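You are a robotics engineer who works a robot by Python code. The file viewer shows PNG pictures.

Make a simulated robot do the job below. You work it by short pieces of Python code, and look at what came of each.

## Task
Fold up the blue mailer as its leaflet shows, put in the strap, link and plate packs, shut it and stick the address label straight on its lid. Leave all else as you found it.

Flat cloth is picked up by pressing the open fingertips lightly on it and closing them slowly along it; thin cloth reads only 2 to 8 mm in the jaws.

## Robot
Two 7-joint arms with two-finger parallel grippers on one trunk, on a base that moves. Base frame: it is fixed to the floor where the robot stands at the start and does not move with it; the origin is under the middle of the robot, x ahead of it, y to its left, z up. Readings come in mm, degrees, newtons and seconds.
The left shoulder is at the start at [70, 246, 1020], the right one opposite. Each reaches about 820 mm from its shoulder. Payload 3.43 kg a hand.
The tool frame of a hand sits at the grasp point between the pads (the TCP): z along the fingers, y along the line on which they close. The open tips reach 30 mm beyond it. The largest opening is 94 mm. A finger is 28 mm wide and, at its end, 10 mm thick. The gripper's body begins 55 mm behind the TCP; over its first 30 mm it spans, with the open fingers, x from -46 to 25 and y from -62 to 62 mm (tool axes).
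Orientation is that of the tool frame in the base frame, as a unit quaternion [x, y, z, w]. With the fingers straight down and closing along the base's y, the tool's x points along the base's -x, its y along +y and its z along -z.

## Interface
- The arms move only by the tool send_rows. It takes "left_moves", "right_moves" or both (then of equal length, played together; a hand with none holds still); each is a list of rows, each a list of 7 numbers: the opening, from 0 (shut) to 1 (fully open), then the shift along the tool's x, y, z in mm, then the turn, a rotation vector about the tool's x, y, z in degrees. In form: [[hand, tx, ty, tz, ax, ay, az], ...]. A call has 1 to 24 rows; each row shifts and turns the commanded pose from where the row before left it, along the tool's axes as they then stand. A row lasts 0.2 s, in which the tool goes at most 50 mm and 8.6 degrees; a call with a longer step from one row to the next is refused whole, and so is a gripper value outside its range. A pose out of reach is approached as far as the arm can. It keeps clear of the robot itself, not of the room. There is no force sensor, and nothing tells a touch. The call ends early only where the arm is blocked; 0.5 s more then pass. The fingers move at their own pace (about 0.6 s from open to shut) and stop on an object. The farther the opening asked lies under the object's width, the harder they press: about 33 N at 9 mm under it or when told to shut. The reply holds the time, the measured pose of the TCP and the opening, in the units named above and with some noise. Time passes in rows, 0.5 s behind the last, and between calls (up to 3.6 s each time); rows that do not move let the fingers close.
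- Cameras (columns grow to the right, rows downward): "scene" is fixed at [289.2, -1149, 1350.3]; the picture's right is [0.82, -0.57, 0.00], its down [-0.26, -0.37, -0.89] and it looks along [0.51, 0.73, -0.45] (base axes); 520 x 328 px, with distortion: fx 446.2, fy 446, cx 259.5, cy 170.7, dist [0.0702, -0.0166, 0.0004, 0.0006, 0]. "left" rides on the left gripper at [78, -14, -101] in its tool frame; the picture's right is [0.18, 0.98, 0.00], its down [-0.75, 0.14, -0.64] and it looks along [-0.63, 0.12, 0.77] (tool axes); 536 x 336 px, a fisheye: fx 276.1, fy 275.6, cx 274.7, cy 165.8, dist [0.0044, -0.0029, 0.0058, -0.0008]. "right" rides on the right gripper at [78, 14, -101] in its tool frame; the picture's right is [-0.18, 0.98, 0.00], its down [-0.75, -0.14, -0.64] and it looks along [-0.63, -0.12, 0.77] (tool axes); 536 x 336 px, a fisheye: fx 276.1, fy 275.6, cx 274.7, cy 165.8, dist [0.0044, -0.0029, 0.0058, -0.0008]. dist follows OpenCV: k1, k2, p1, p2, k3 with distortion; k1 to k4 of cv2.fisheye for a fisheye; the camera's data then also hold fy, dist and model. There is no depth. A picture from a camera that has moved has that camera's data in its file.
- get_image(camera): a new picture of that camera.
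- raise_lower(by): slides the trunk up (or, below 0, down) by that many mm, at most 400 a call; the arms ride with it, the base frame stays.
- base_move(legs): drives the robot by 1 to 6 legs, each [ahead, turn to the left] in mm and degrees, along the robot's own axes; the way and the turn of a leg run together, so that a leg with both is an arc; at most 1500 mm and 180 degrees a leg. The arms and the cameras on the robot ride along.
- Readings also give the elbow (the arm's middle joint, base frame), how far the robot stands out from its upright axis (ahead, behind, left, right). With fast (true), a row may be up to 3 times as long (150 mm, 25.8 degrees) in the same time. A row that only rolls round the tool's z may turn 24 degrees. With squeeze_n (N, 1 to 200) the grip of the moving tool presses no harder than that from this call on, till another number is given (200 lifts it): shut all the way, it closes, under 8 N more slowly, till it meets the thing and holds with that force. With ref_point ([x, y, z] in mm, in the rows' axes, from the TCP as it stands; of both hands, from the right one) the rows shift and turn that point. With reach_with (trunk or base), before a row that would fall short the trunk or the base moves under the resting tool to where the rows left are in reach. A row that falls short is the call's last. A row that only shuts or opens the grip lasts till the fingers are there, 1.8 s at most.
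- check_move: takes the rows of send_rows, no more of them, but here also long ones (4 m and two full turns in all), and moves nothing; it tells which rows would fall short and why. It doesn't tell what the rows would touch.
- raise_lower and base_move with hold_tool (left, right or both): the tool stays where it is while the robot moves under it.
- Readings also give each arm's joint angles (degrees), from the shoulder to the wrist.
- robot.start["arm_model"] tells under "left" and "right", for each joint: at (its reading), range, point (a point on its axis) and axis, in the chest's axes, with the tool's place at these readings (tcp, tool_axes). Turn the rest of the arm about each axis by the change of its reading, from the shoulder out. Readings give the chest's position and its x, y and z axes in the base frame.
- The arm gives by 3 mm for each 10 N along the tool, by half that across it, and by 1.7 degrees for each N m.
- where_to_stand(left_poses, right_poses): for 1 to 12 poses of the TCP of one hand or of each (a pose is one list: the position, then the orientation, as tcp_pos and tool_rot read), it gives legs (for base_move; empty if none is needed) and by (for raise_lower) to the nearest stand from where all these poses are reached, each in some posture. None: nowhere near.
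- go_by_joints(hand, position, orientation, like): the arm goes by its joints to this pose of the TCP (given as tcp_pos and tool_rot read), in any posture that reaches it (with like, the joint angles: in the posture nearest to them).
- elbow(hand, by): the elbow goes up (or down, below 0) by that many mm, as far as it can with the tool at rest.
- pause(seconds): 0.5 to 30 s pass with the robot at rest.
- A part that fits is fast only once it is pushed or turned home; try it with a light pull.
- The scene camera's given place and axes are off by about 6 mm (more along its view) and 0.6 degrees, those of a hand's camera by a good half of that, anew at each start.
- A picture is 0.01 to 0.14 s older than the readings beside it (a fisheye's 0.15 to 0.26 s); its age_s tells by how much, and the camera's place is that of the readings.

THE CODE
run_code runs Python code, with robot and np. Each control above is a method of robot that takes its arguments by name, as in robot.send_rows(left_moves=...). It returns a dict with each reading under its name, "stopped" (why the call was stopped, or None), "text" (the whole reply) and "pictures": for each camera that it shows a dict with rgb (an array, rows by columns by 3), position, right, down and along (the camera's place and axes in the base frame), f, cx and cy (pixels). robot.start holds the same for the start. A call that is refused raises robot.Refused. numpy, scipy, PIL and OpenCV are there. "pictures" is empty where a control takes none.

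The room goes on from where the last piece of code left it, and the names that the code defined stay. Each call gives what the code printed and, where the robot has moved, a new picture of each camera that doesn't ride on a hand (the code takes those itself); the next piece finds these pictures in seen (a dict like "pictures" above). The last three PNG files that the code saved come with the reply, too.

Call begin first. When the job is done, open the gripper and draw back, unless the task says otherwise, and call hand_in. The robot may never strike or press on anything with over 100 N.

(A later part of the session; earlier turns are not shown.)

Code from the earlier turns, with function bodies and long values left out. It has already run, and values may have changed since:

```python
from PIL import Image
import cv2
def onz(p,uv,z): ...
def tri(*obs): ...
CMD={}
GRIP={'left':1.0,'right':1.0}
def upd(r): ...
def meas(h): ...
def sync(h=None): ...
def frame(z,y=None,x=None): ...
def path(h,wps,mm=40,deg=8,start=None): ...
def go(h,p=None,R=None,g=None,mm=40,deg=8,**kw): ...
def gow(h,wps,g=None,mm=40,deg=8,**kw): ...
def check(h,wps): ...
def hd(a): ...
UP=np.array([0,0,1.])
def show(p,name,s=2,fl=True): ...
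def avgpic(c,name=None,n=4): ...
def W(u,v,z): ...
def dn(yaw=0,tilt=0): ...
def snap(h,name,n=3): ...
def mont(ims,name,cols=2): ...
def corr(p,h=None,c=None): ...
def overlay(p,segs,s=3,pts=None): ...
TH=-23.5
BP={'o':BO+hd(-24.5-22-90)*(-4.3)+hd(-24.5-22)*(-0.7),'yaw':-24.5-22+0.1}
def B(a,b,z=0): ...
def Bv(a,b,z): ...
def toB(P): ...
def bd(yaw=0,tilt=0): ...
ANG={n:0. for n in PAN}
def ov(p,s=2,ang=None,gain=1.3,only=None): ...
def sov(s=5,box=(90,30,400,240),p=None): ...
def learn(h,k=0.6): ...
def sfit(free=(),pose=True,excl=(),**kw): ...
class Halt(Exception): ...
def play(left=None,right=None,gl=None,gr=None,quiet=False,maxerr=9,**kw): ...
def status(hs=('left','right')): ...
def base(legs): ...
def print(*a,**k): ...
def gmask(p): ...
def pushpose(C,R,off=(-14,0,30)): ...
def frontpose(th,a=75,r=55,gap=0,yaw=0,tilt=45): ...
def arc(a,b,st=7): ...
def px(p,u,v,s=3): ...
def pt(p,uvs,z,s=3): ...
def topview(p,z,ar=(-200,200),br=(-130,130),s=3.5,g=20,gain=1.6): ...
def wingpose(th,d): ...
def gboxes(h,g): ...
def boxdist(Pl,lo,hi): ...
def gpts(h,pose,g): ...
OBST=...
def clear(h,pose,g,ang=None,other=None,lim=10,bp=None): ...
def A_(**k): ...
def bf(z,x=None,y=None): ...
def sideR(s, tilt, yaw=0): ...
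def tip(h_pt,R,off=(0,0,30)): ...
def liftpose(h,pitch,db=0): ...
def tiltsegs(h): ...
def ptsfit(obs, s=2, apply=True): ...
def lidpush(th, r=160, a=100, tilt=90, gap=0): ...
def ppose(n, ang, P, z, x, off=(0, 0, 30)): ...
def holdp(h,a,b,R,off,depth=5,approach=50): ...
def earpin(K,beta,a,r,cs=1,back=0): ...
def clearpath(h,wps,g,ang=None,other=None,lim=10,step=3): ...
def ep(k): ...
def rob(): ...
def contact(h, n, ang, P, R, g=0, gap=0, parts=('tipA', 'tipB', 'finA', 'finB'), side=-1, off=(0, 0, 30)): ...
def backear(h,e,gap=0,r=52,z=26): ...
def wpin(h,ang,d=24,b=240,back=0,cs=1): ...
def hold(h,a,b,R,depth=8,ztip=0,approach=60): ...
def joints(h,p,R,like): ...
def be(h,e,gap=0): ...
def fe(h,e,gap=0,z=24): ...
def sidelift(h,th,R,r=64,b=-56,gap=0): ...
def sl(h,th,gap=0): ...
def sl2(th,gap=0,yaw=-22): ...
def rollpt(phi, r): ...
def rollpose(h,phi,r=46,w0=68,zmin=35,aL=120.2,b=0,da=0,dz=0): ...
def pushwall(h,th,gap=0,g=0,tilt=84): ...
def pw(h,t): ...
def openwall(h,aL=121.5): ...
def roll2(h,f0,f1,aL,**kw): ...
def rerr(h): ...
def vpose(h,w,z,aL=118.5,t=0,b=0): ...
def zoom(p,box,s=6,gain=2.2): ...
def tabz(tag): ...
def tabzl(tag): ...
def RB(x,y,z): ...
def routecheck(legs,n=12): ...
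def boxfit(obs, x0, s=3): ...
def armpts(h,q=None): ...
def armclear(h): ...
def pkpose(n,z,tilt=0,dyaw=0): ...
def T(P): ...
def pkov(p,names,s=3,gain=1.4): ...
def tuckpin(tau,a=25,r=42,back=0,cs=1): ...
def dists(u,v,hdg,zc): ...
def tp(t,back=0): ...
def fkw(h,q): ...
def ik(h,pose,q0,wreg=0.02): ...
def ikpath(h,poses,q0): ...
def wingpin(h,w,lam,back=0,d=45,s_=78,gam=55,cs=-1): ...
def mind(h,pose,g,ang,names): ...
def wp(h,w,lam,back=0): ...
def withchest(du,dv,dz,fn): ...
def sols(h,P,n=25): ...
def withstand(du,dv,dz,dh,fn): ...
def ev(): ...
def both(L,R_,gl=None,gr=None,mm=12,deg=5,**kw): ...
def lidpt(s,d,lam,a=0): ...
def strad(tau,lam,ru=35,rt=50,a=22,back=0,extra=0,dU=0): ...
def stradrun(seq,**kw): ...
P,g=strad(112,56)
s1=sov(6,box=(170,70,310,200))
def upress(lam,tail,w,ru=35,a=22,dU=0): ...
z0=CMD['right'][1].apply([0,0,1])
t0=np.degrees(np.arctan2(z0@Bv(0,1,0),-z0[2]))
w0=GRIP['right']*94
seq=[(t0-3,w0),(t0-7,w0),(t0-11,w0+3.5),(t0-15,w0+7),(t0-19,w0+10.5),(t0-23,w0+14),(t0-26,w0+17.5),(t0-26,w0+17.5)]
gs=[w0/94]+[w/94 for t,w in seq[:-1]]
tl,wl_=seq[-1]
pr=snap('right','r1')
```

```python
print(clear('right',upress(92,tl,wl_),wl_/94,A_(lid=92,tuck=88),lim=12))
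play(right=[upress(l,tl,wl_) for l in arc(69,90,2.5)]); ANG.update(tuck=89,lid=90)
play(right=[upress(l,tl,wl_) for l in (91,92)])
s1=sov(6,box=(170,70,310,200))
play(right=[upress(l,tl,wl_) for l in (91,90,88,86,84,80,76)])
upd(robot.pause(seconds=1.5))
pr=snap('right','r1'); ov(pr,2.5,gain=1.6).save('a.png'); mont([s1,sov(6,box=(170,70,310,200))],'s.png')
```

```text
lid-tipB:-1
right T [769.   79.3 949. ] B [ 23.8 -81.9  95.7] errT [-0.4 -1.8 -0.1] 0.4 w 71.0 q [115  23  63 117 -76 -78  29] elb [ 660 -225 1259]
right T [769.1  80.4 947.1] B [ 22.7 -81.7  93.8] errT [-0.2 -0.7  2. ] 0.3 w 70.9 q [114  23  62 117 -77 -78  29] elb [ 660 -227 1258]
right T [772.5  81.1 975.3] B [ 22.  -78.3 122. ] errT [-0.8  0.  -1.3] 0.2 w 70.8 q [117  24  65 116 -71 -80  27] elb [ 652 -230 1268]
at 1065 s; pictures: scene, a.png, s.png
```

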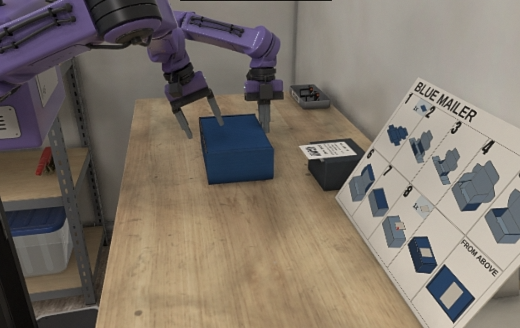

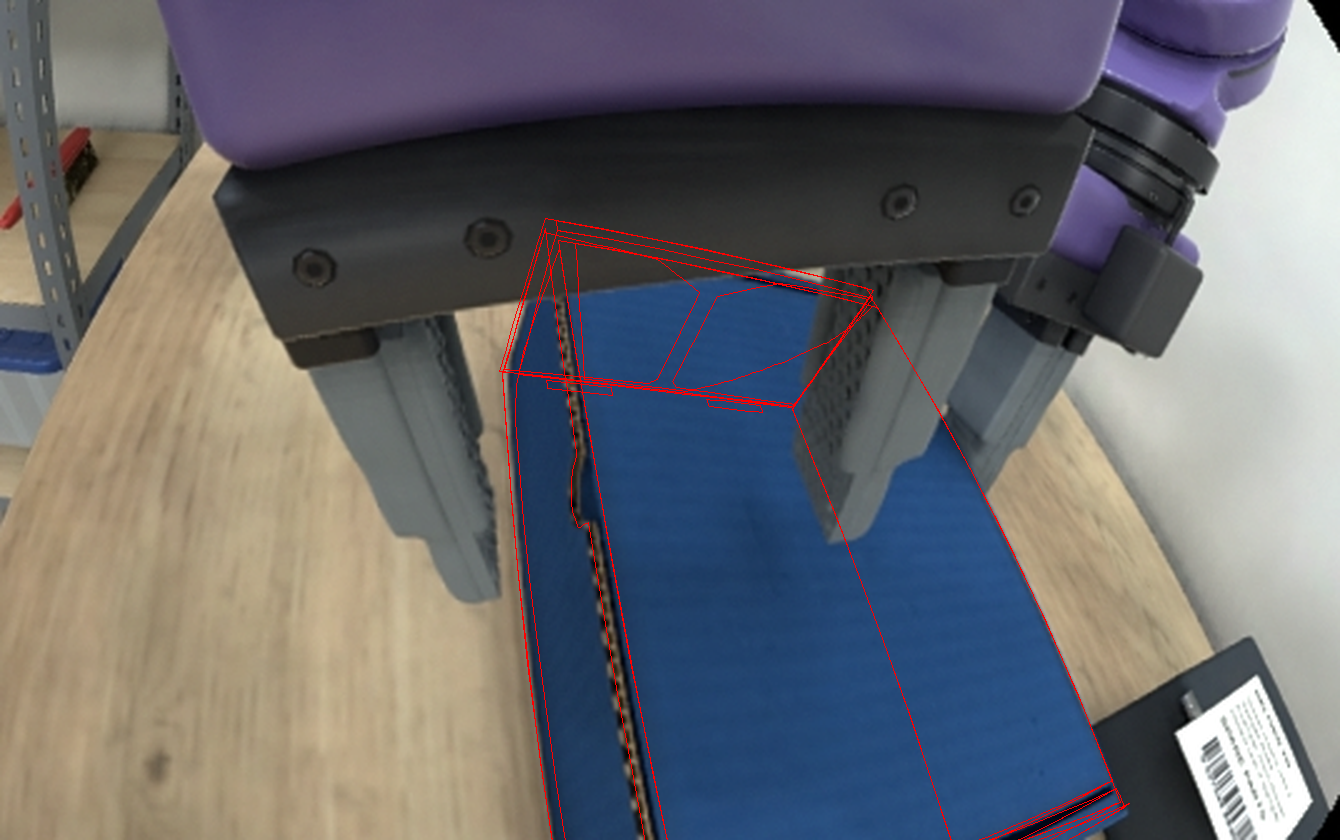

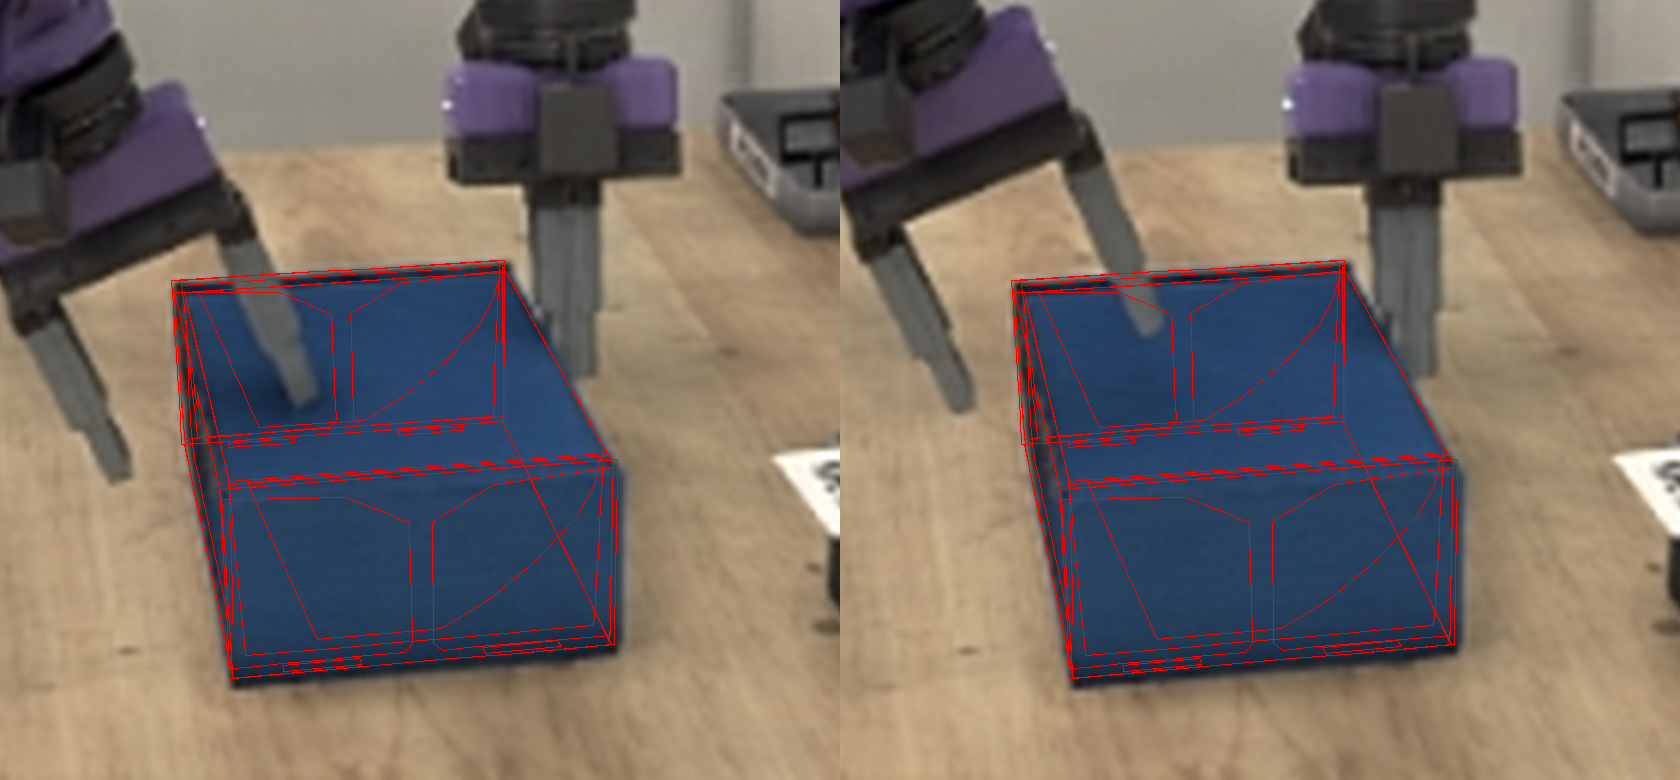

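```python
go('left',CMD['left'][0]+Bv(0,12,0),mm=6,quiet=True)
gow('left',[(CMD['left'][0]+Bv(-30,0,90),None),(B(-260,0,200),bd(-50,15))],g=1)
wl=[(B(40,-80,200),None),(W(830,-150,1080),dn(40,25)),(W(900,-330,1060),dn(-10,45))]
print(check('right',wl)['text']); clearpath('right',wl,1,lim=20)
gow('right',wl,g=1)
pr=snap('right','lf1',n=4); show(pr,'a.png',3)
```

```text
left T [ 848.9  364.  1055.6] B [-260.5   -0.5  202.3] errT [-0.5  0.5  2.3] 0.1 w 94.1 q [116  58  72  99 -46 -92  14] elb [ 531  580 1226]
every row is in reach
right T [ 899.  -328.7 1059.7] B [432.4  46.2 206.4] errT [-1.   1.3 -0.3] 0.1 w 93.7 q [130  86  55 111 -97 -69  64] elb [ 461 -432 1169]
at 1073 s; pictures: scene, a.png
```

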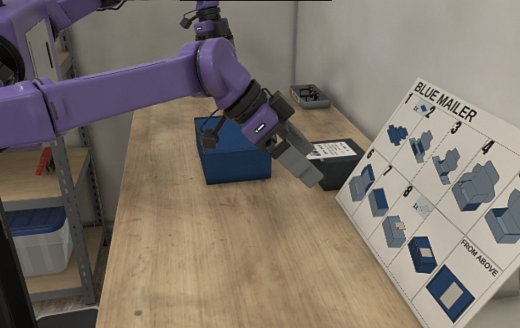

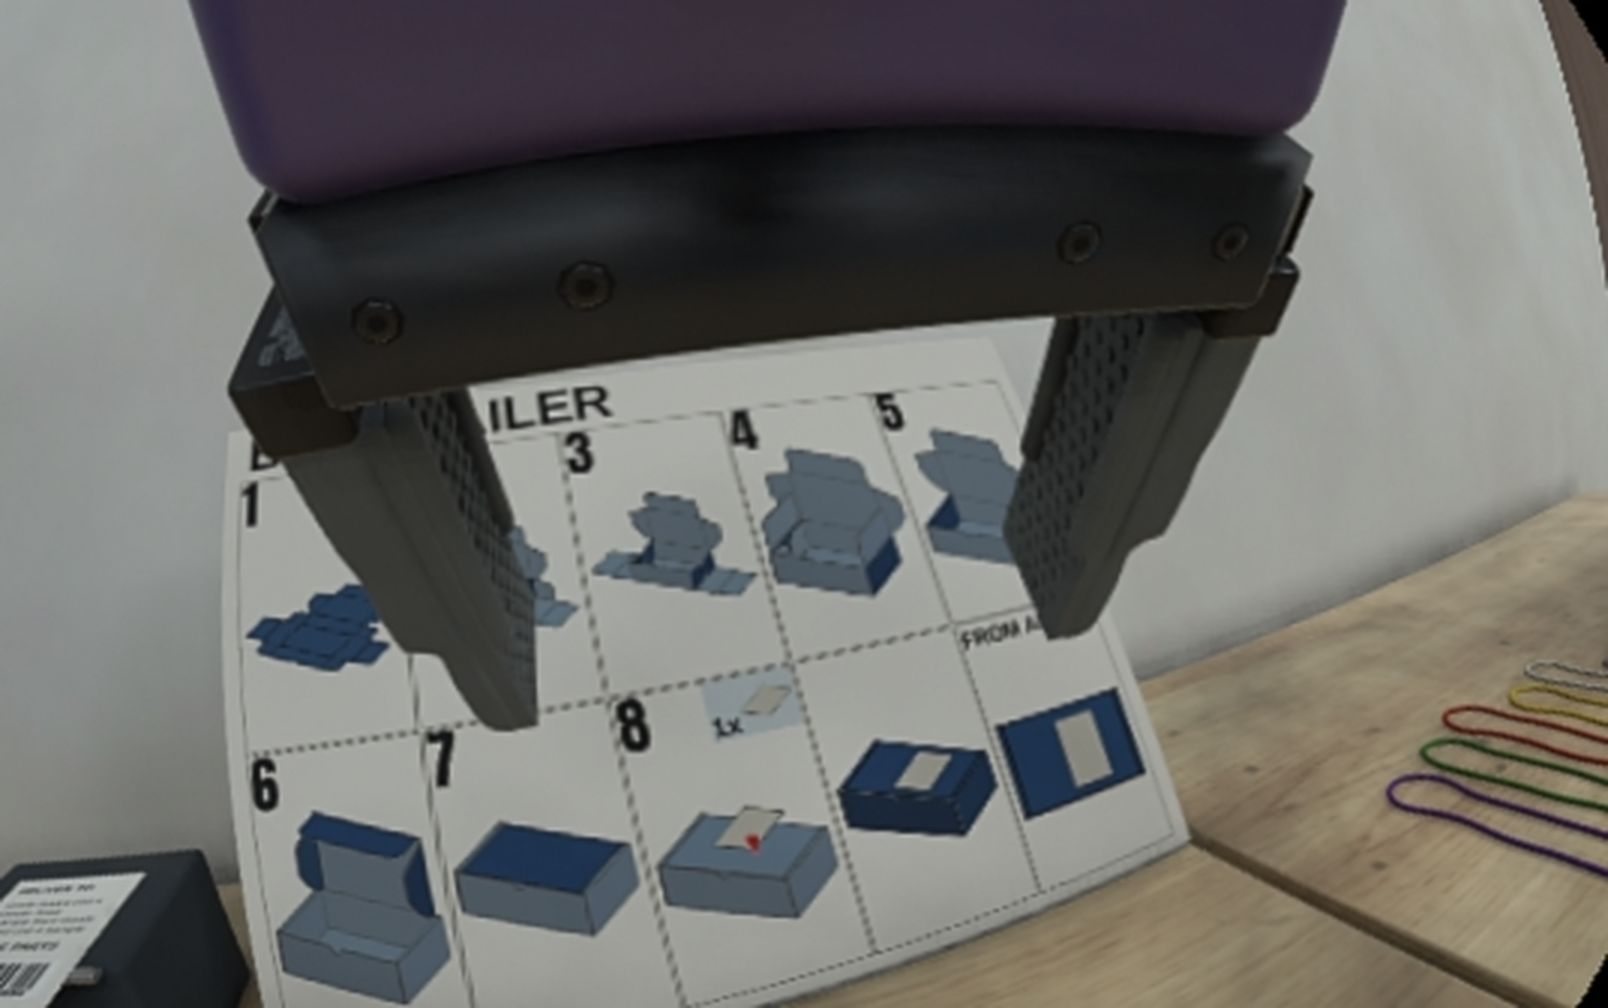

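```python
ps=avgpic('scene',n=4); qs=corr(ps); qr=corr(pr)
Image.fromarray(ps['rgb'][200:328,380:520]).resize((1120,1024),Image.LANCZOS).save('s.png')
for a,b in (((997,727),(445,262)),((1118,688),(476,298)),((1145,770),(450,328)),((1027,820),(426,288))):
    X,e=tri((qr,[px(pr,*a)]),(qs,[b])); print(T(X),e)
```

```text
[1088.4 -475.3  929.4] [0.6, 0.6]
[1088.2 -549.3  928.3] [0.3, 0.3]
[1062.6 -549.9  885.8] [6.1, 6.1]
[1066.1 -476.8  886.9] [1.5, 1.5]
at 1073 s; pictures: s.png
```

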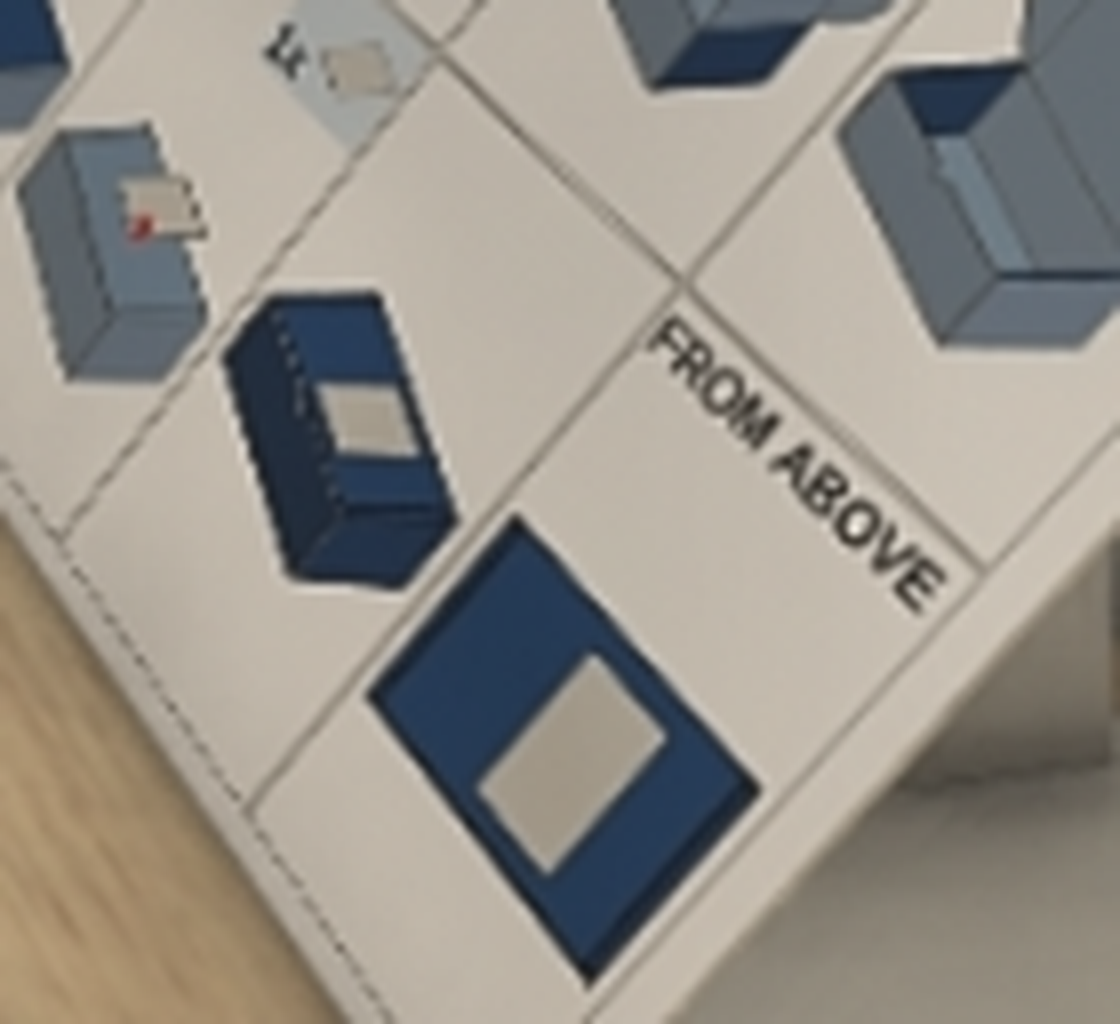

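```python
H=cv2.getPerspectiveTransform(np.float32([(515,513),(763,790),(590,988),(364,694)]),np.float32([(-122.5,79.5),(122.5,79.5),(122.5,-79.5),(-122.5,-79.5)]))
Lc=cv2.perspectiveTransform(np.float32([[(592,652),(668,737),(548,878),(476,790)]]),H)[0]; print(Lc.round(1),Lc.mean(0))
wl=[(W(900,-200,1060),dn(10,30)),(W(1010,-46,1030),dn(0,20))]
print(check('right',wl)['text']); clearpath('right',wl,1,lim=20)
gow('right',wl); d1=snap('right','d1',n=4); show(d1,'a.png',3)
wl=[(W(930,-150,1030),dn(40,35)),(W(960,-150,975),dn(65,50))]
print(check('right',wl)['text']); clearpath('right',wl,1,lim=20)
```

```text
[[-16.8  56.8]
 [ 57.3  57.5]
 [ 58.1 -57.7]
 [-16.1 -59.3]] [20.6 -0.7]
every row is in reach
right T [1009.5  -47.1 1028.6] B [151.3 158.  175.3] errT [-0.5 -1.1 -1.4] 0.2 w 93.7 q [111  24  62  66 -55 -79  64] elb [ 662 -233 1243]
every row is in reach
  row 9 / 10 leaflet-tipB:30
at 1076 s; pictures: scene, a.png
```

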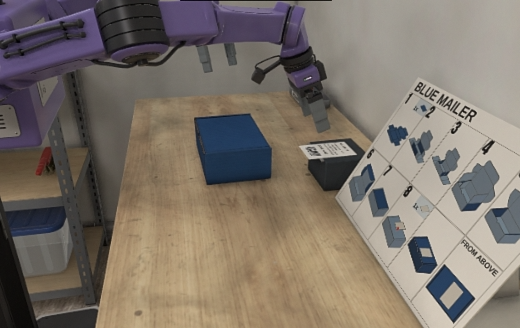

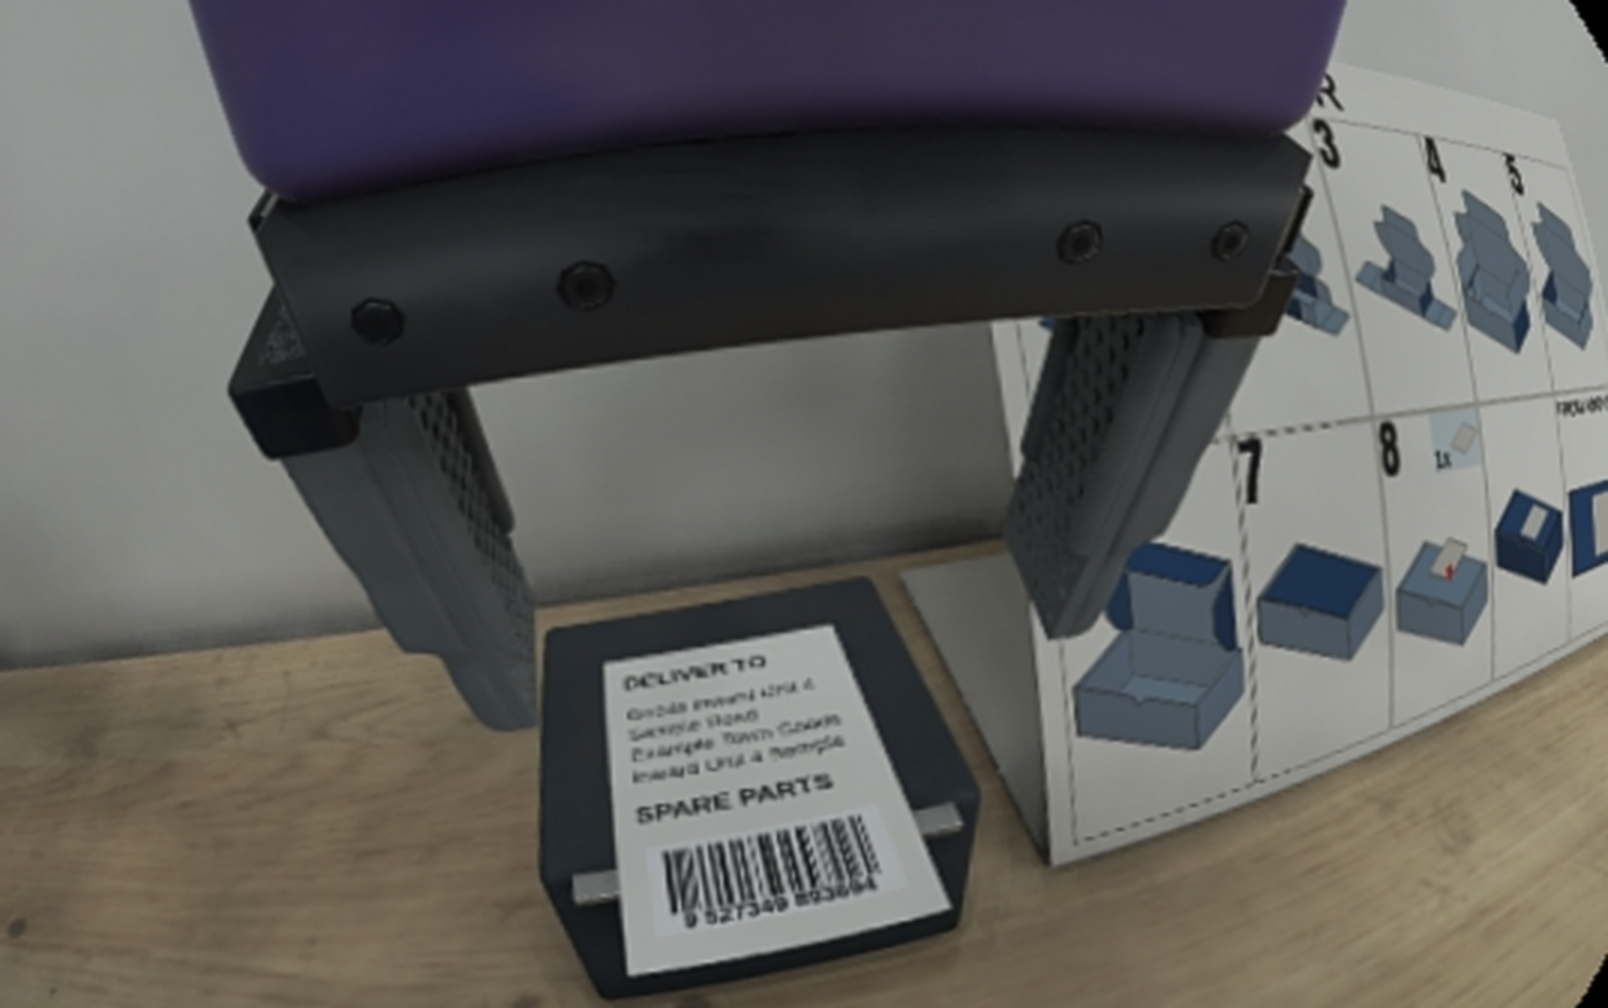

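```python
gow('right',[(W(950,-120,1050),dn(30,30)),(W(965,-130,975),dn(65,42))]); d2=snap('right','d2',n=4); show(d2,'a.png',3)
```

```text
right T [ 964.  -130.4  972.8] B [234.5 112.1 119.5] errT [-1.  -0.4 -2.2] 0.4 w 93.7 q [ 90  55  83  78 -39 -62 -36] elb [ 597 -362 1153]
at 1079 s; pictures: scene, a.png
```

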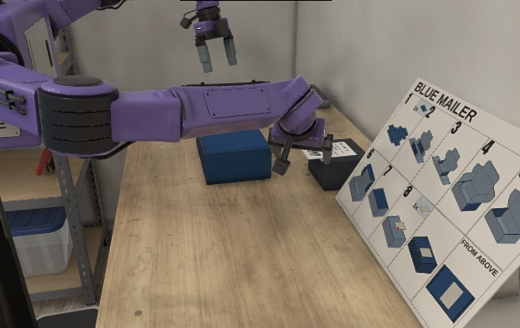

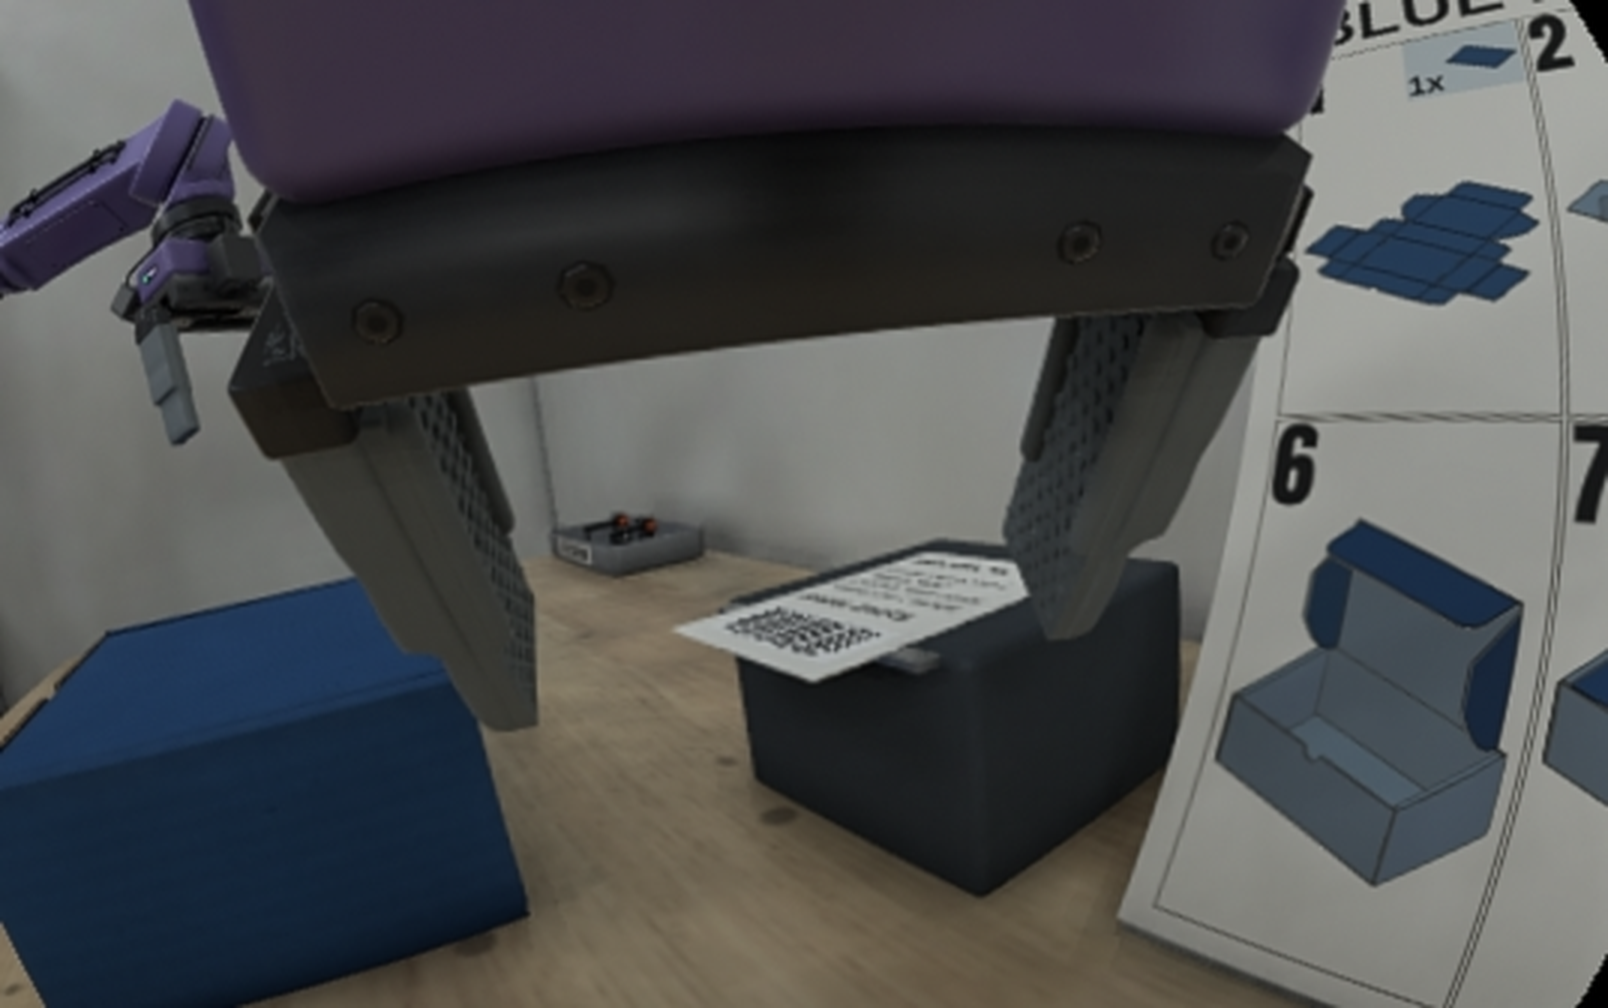

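```python
q1,q2=corr(d1),corr(d2)
for nm,a,b in (('FL',(628,976),(673,630)),('FR',(951,908),(814,682)),('BL',(603,661),(926,552)),('bar FR top',(962,820),(918,667)),('bar BR top',(952,802),(940,656)),('body bot FR',(958,930),(980,896)),('body bot FL',(605,1000),(757,778))):
    X,e=tri((q1,[px(d1,*a)]),(q2,[px(d2,*b)])); print(nm,T(X),e)
print(T(onz(q1,[px(d1,*u) for u in [(628,976),(951,908),(834,625),(603,661)]],929.5)))
mont([zoom(d2,(210,160,400,310),7,gain=1.8)],'a.png',1)
```

```text
FL [995.9  -1.1 924.6] [0.5, 0.5]
FR [997.9 -77.2 925.2] [0.1, 0.1]
BL [1109.3    2.5  925.7] [0.2, 0.2]
bar FR top [1022.7  -88.2  924.4] [0.6, 0.6]
bar BR top [1029.9  -87.9  924.5] [0.1, 0.1]
body bot FR [1030.7  -96.8  852.6] [0.6, 0.6]
body bot FL [1028.2   19.3  851.7] [0.7, 0.7]
[[ 992.7   -1.8  929.5]
 [ 995.4  -76.   929.5]
 [1105.8  -73.4  929.5]
 [1105.     1.7  929.5]]
at 1079 s; pictures: a.png
```

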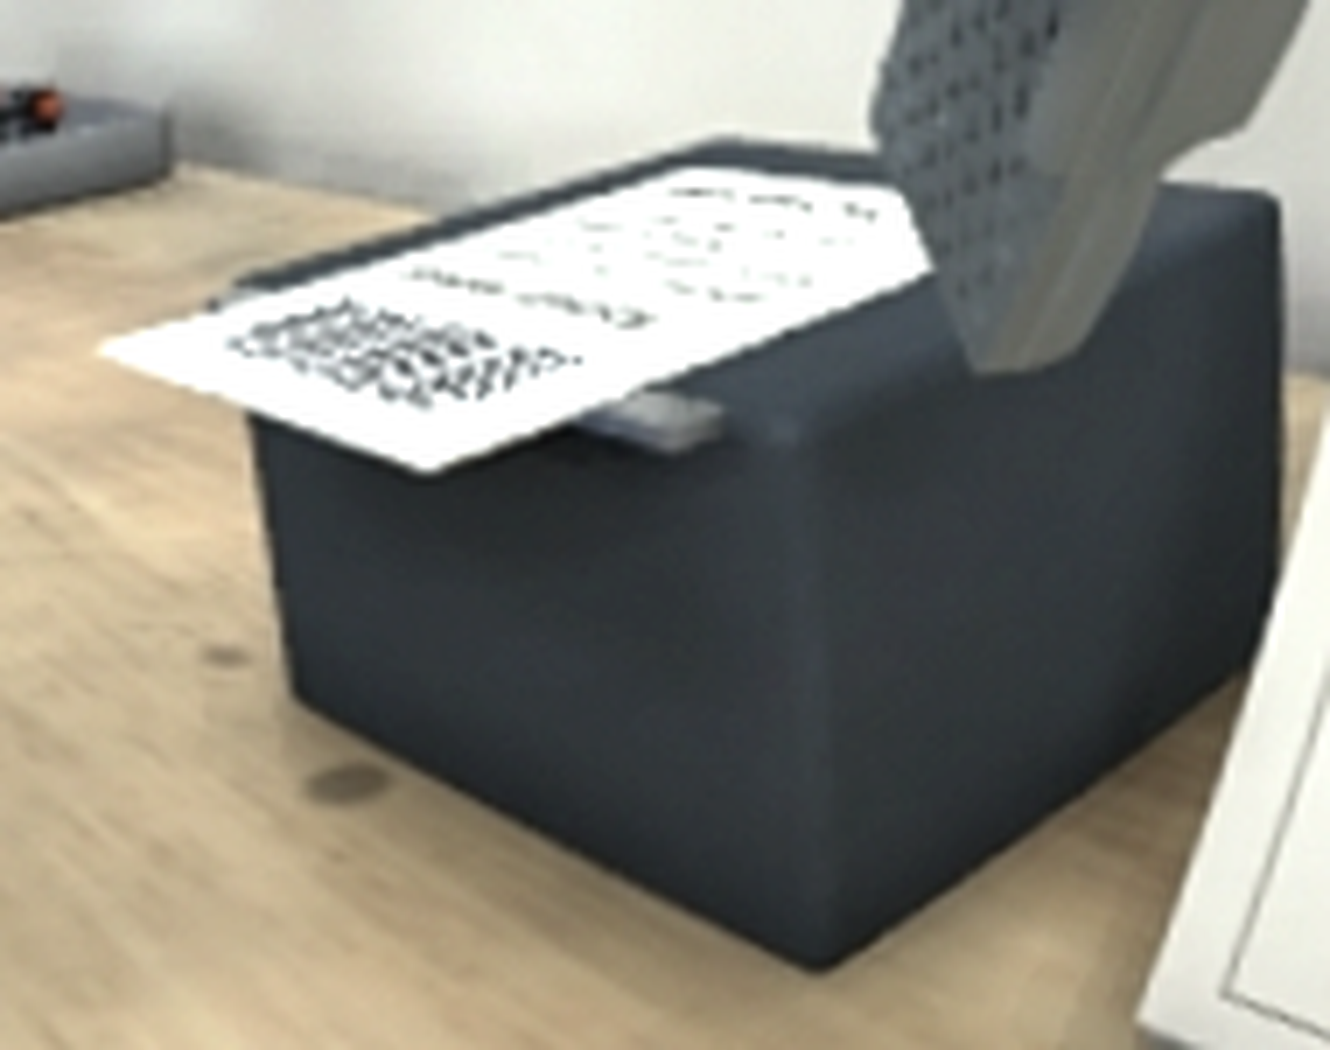

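```python
LAB={'c':W(996.9,-39.2,925.0),'yaw':TH+1.7}
ANG.update(lid=90,tuck=89,Wr=89,Wl=89)
R=bd(90,30)
def pushp(a): return tip((a+12.2,0,42),R)
wl=[(W(890,-130,1010),R),(pushp(150)[0]+UP*50,R),pushp(140)]
clearpath('right',wl,1,lim=15,step=1); print(check('right',wl+[pushp(37)])['text'])
gow('right',wl,mm=25); learn('right',0.9)
go('right',*pushp(37),mm=8)
go('right',CMD['right'][0]+Bv(25,0,10),mm=12,quiet=True)
BP['o']=BP['o']+Bv(-85,0,0)
gow('right',[(CMD['right'][0]+Bv(10,0,90),None),(B(60,-60,200),bd(20,15))])
pr=snap('right','r1'); ov(pr,3,gain=1.4,only=('lid','F','Sr','Sl','Pr','Pl')).save('a.png')
```

```text
every row is in reach
right T [850.9 -64.8 921.8] B [168.2  -0.6  68.5] errT [-0.6 -1.   0.5] 0.2 w 93.7 q [ 92  56  77  98 -46 -70 -36] elb [ 592 -366 1151]
right T [849.1  37.9 922.3] B [65.5 -1.9 69. ] errT [-1.9 -1.3  1. ] 0.4 w 93.7 q [ 92  42  76  96 -52 -63 -26] elb [ 638 -311 1156]
right T [ 788.1  129.7 1052.4] B [ 58.4 -62.4 199.1] errT [-2.4  1.6 -0.9] 0.6 w 93.7 q [130  16  63 103 -47 -74  80] elb [ 628 -191 1327]
at 1090 s; pictures: scene, a.png
```

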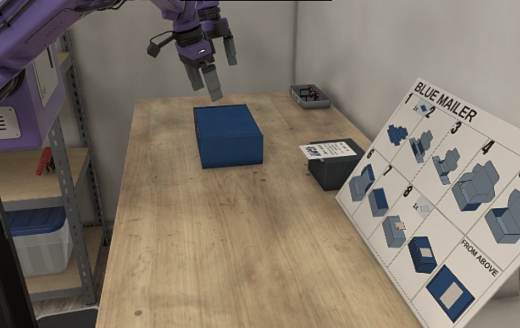

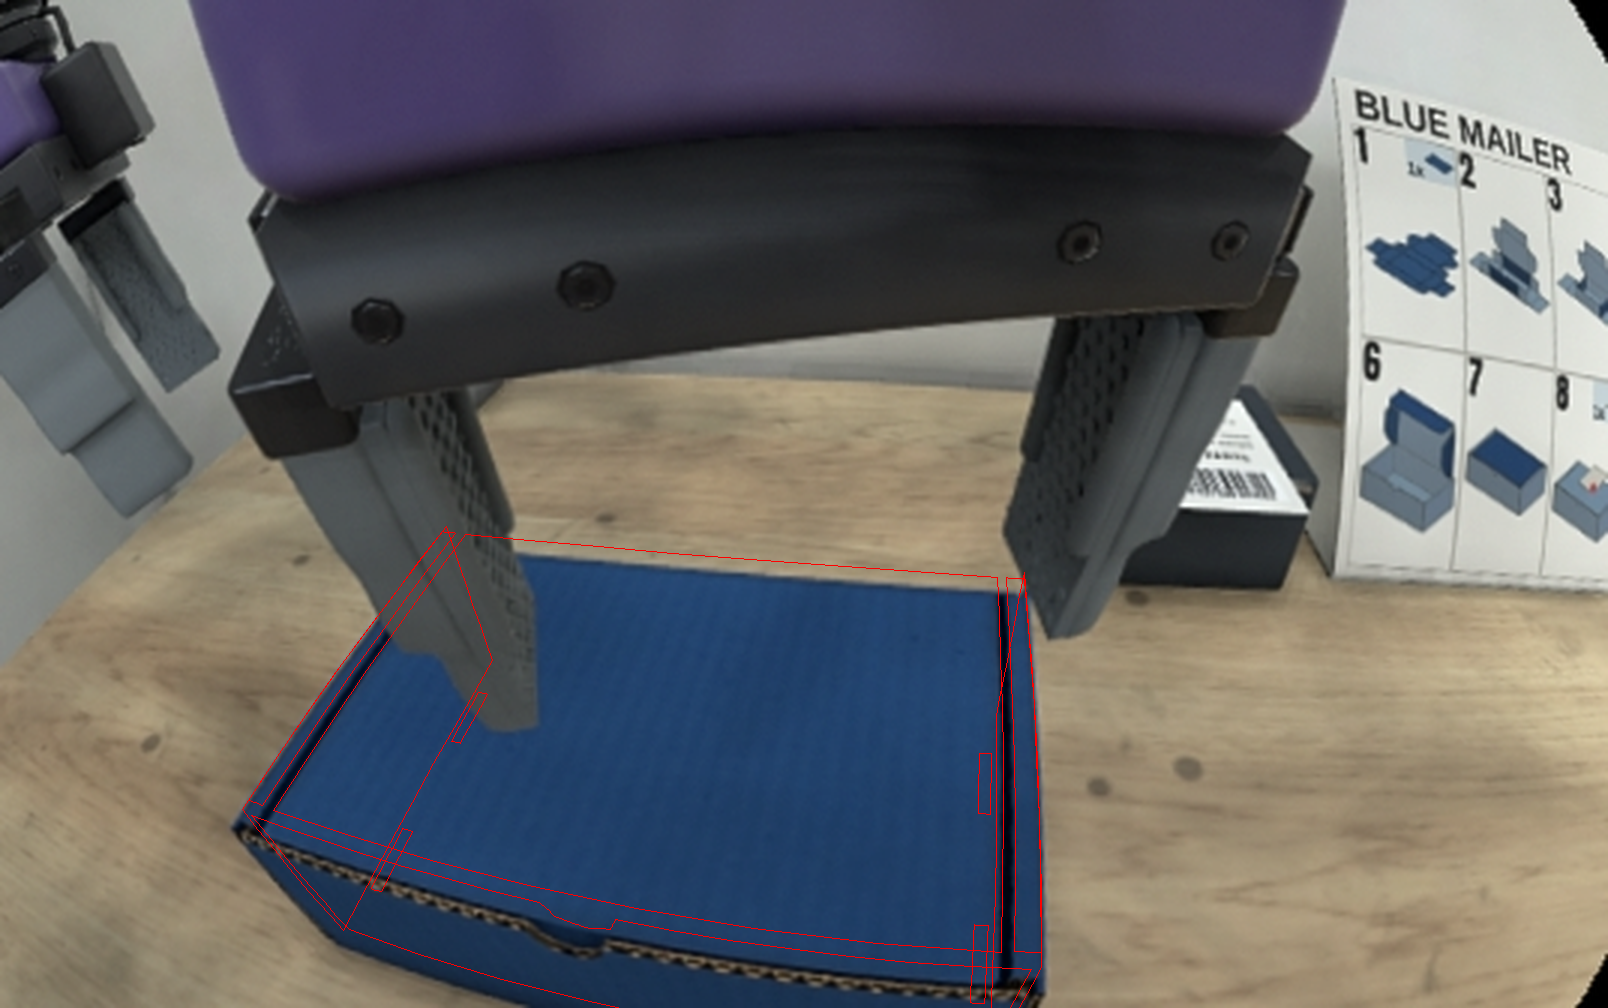

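```python
BP['o']=BP['o']+Bv(0,-8,0)
go('left',B(-290,0,210),bd(-50,15),quiet=True)
go('right',B(14,-25,215),bd(0,-5))
pr=snap('right','top1',n=4)
topview(pr,79.5,ar=(-150,150),br=(-105,105),s=5,g=10,gain=1.6).save('a.png')
```

```text
right T [ 813.4  175.5 1066.1] B [ 12.8 -29.  212.8] errT [-4.   1.2 -2.2] 0.3 w 93.7 q [122  -2  62  69 -14 -98  89] elb [ 649 -102 1301]
at 1092 s; pictures: scene, a.png
```

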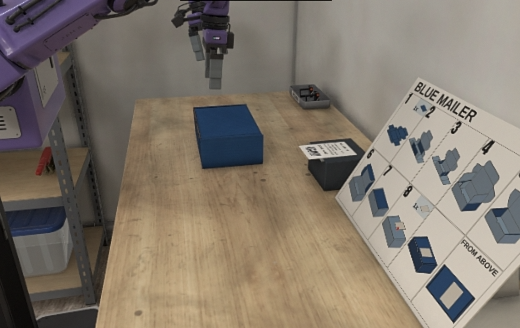

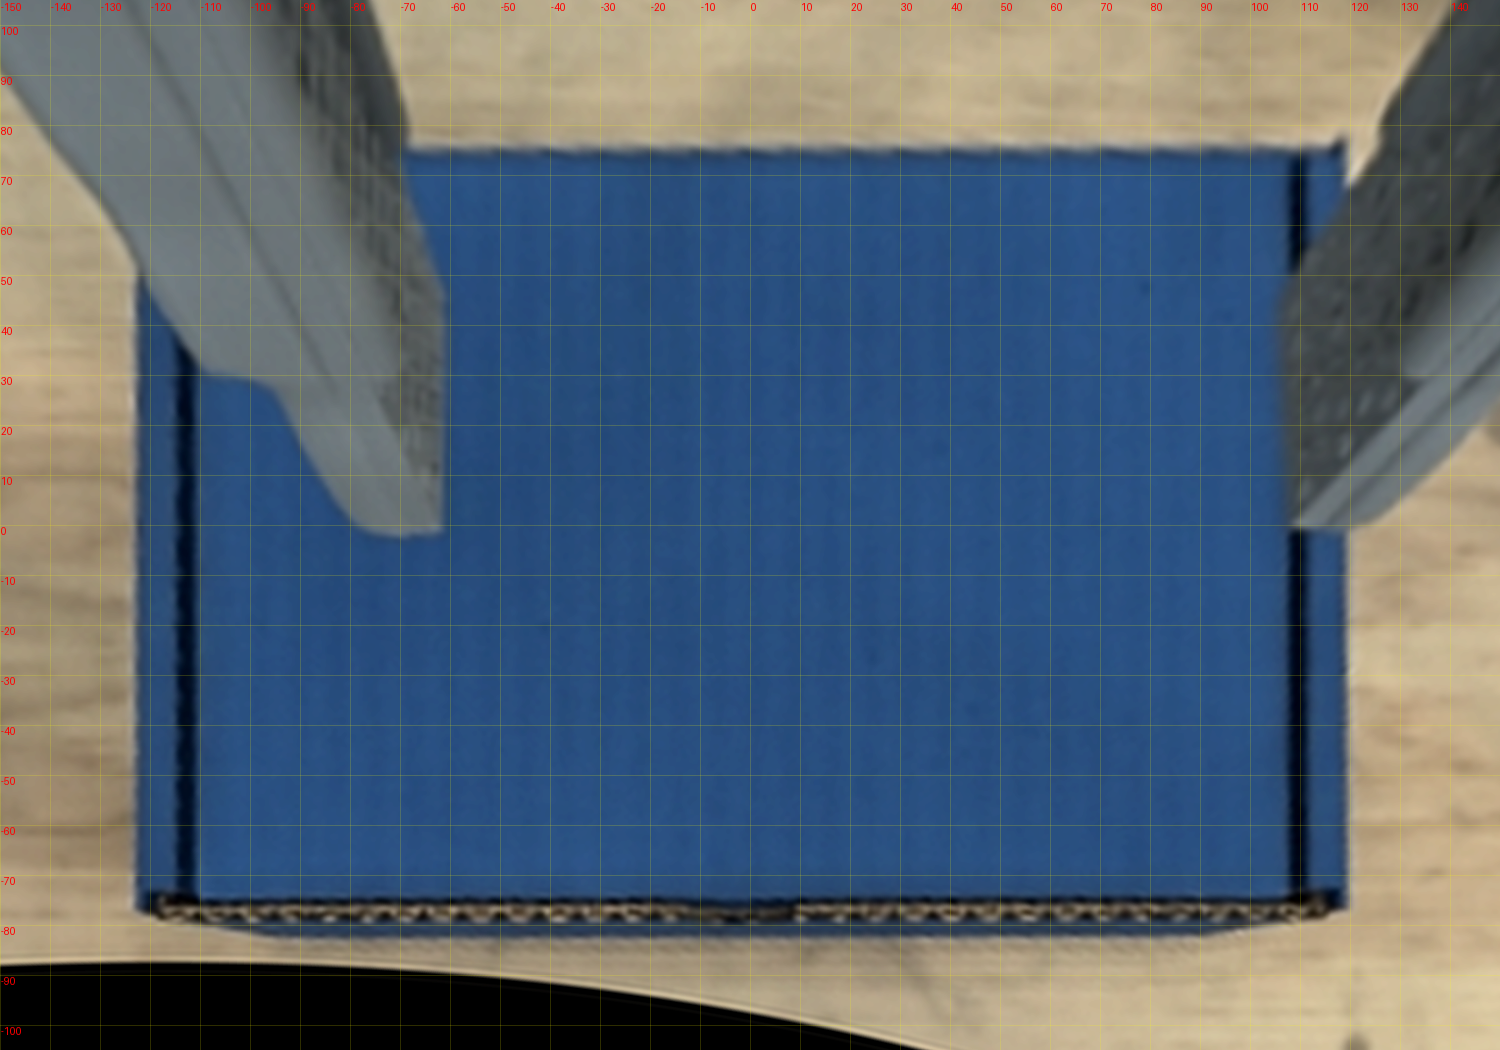

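```python
BP['o']=BP['o']+Bv(-1.7,-1.2,0); BP['yaw']+=0.1
r=robot.base_move(legs=[[-85,0]],hold_tool='left'); upd(r); sync(); print(r['stopped'],rob()); status()
def labR(yaw,pitch):
    p=np.radians(pitch); return frame(hd(yaw)*np.cos(p)-UP*np.sin(p),x=hd(yaw-90))
def labpose(depth,dz=0,pitch=0):
    R=labR(LAB['yaw'],pitch); return (LAB['c']+hd(LAB['yaw'])*depth+UP*dz-R.apply([0,0,30]),R)
def placepose(h,pitch,depth=17,a=19,db=0):
    R=labR(BP['yaw'],pitch); return (B(a,-57+depth+db,79.5+h)-R.apply([0,0,30]),R)
OBST['box']=None; del OBST['box']
wl=[(W(800,0,1080),dn(80,0)),(W(870,-50,1020),labR(LAB['yaw'],45)),labpose(-40,15,8),labpose(-25)]
clearpath('right',wl,0.3,lim=20,other=(meas('left'),1))
print(check('right',wl+[labpose(17),labpose(17,30,-10),labpose(-60,60,0),placepose(60,15),placepose(12,15),placepose(12,15,db=-50)])['text'])
```

```text
None [232.9  84.9   0. ]
left T [ 837.5  476.8 1063.1] B [-286.7   -1.6  209.8] errT [0. 0. 0.] 0.0 w 94.1 q [110  53  74  69 -40 -99  -7] elb [ 473  562 1216]
right T [ 728.8  171.6 1066.6] B [  17.7 -112.4  213.3] errT [0. 0. 0.] 0.0 w 93.7 q [122  -2  62  69 -14 -98  89] elb [ 559 -111 1302]
every row is in reach
at 1095 s; pictures: scene
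```

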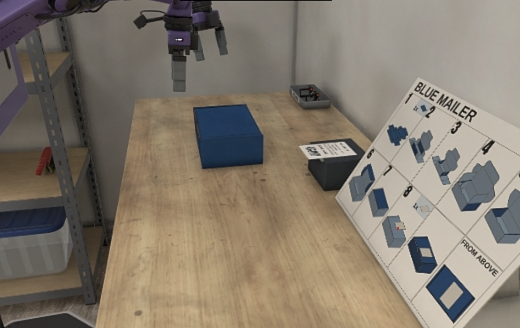

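```python
gow('right',wl[:3],g=30/94,mm=30); learn('right',0.9)
go('right',*labpose(-12),mm=10); learn('right',0.8)
def labsegs(c=None,yaw=None):
    c=LAB['c'] if c is None else c; yaw=LAB['yaw'] if yaw is None else yaw; f=hd(yaw); l=hd(yaw+90)
    return [[c+l*38,c-l*38,c-l*38+f*114,c+l*38+f*114,c+l*38]]
def ovs(p,sg,s=3,gain=1.4):
    q=corr(p); q['rgb']=(p['rgb'].astype(float)*gain).clip(0,255).astype(np.uint8); return overlay(q,sg,s)
pr=snap('right','r1'); ovs(pr,labsegs()).save('a.png')
ps=avgpic('scene',n=3); ovs(ps,labsegs(),6,1).crop((200*6,90*6,380*6,230*6)).save('s.png')
```

```text
right T [926.2 -44.4 943.8] B [235.   83.6  90.5] errT [-1.  -3.1 -0.4] 0.2 w 30.2 q [ 105   23   38   92 -163  -71   68] elb [ 586 -238 1203]
right T [954.7 -38.  924.2] B [228.8 112.1  70.9] errT [-0.2  2.5 -0.8] 0.2 w 30.2 q [ 100   12   30   79 -164  -77   82] elb [ 602 -189 1178]
at 1102 s; pictures: scene, a.png, s.png
```

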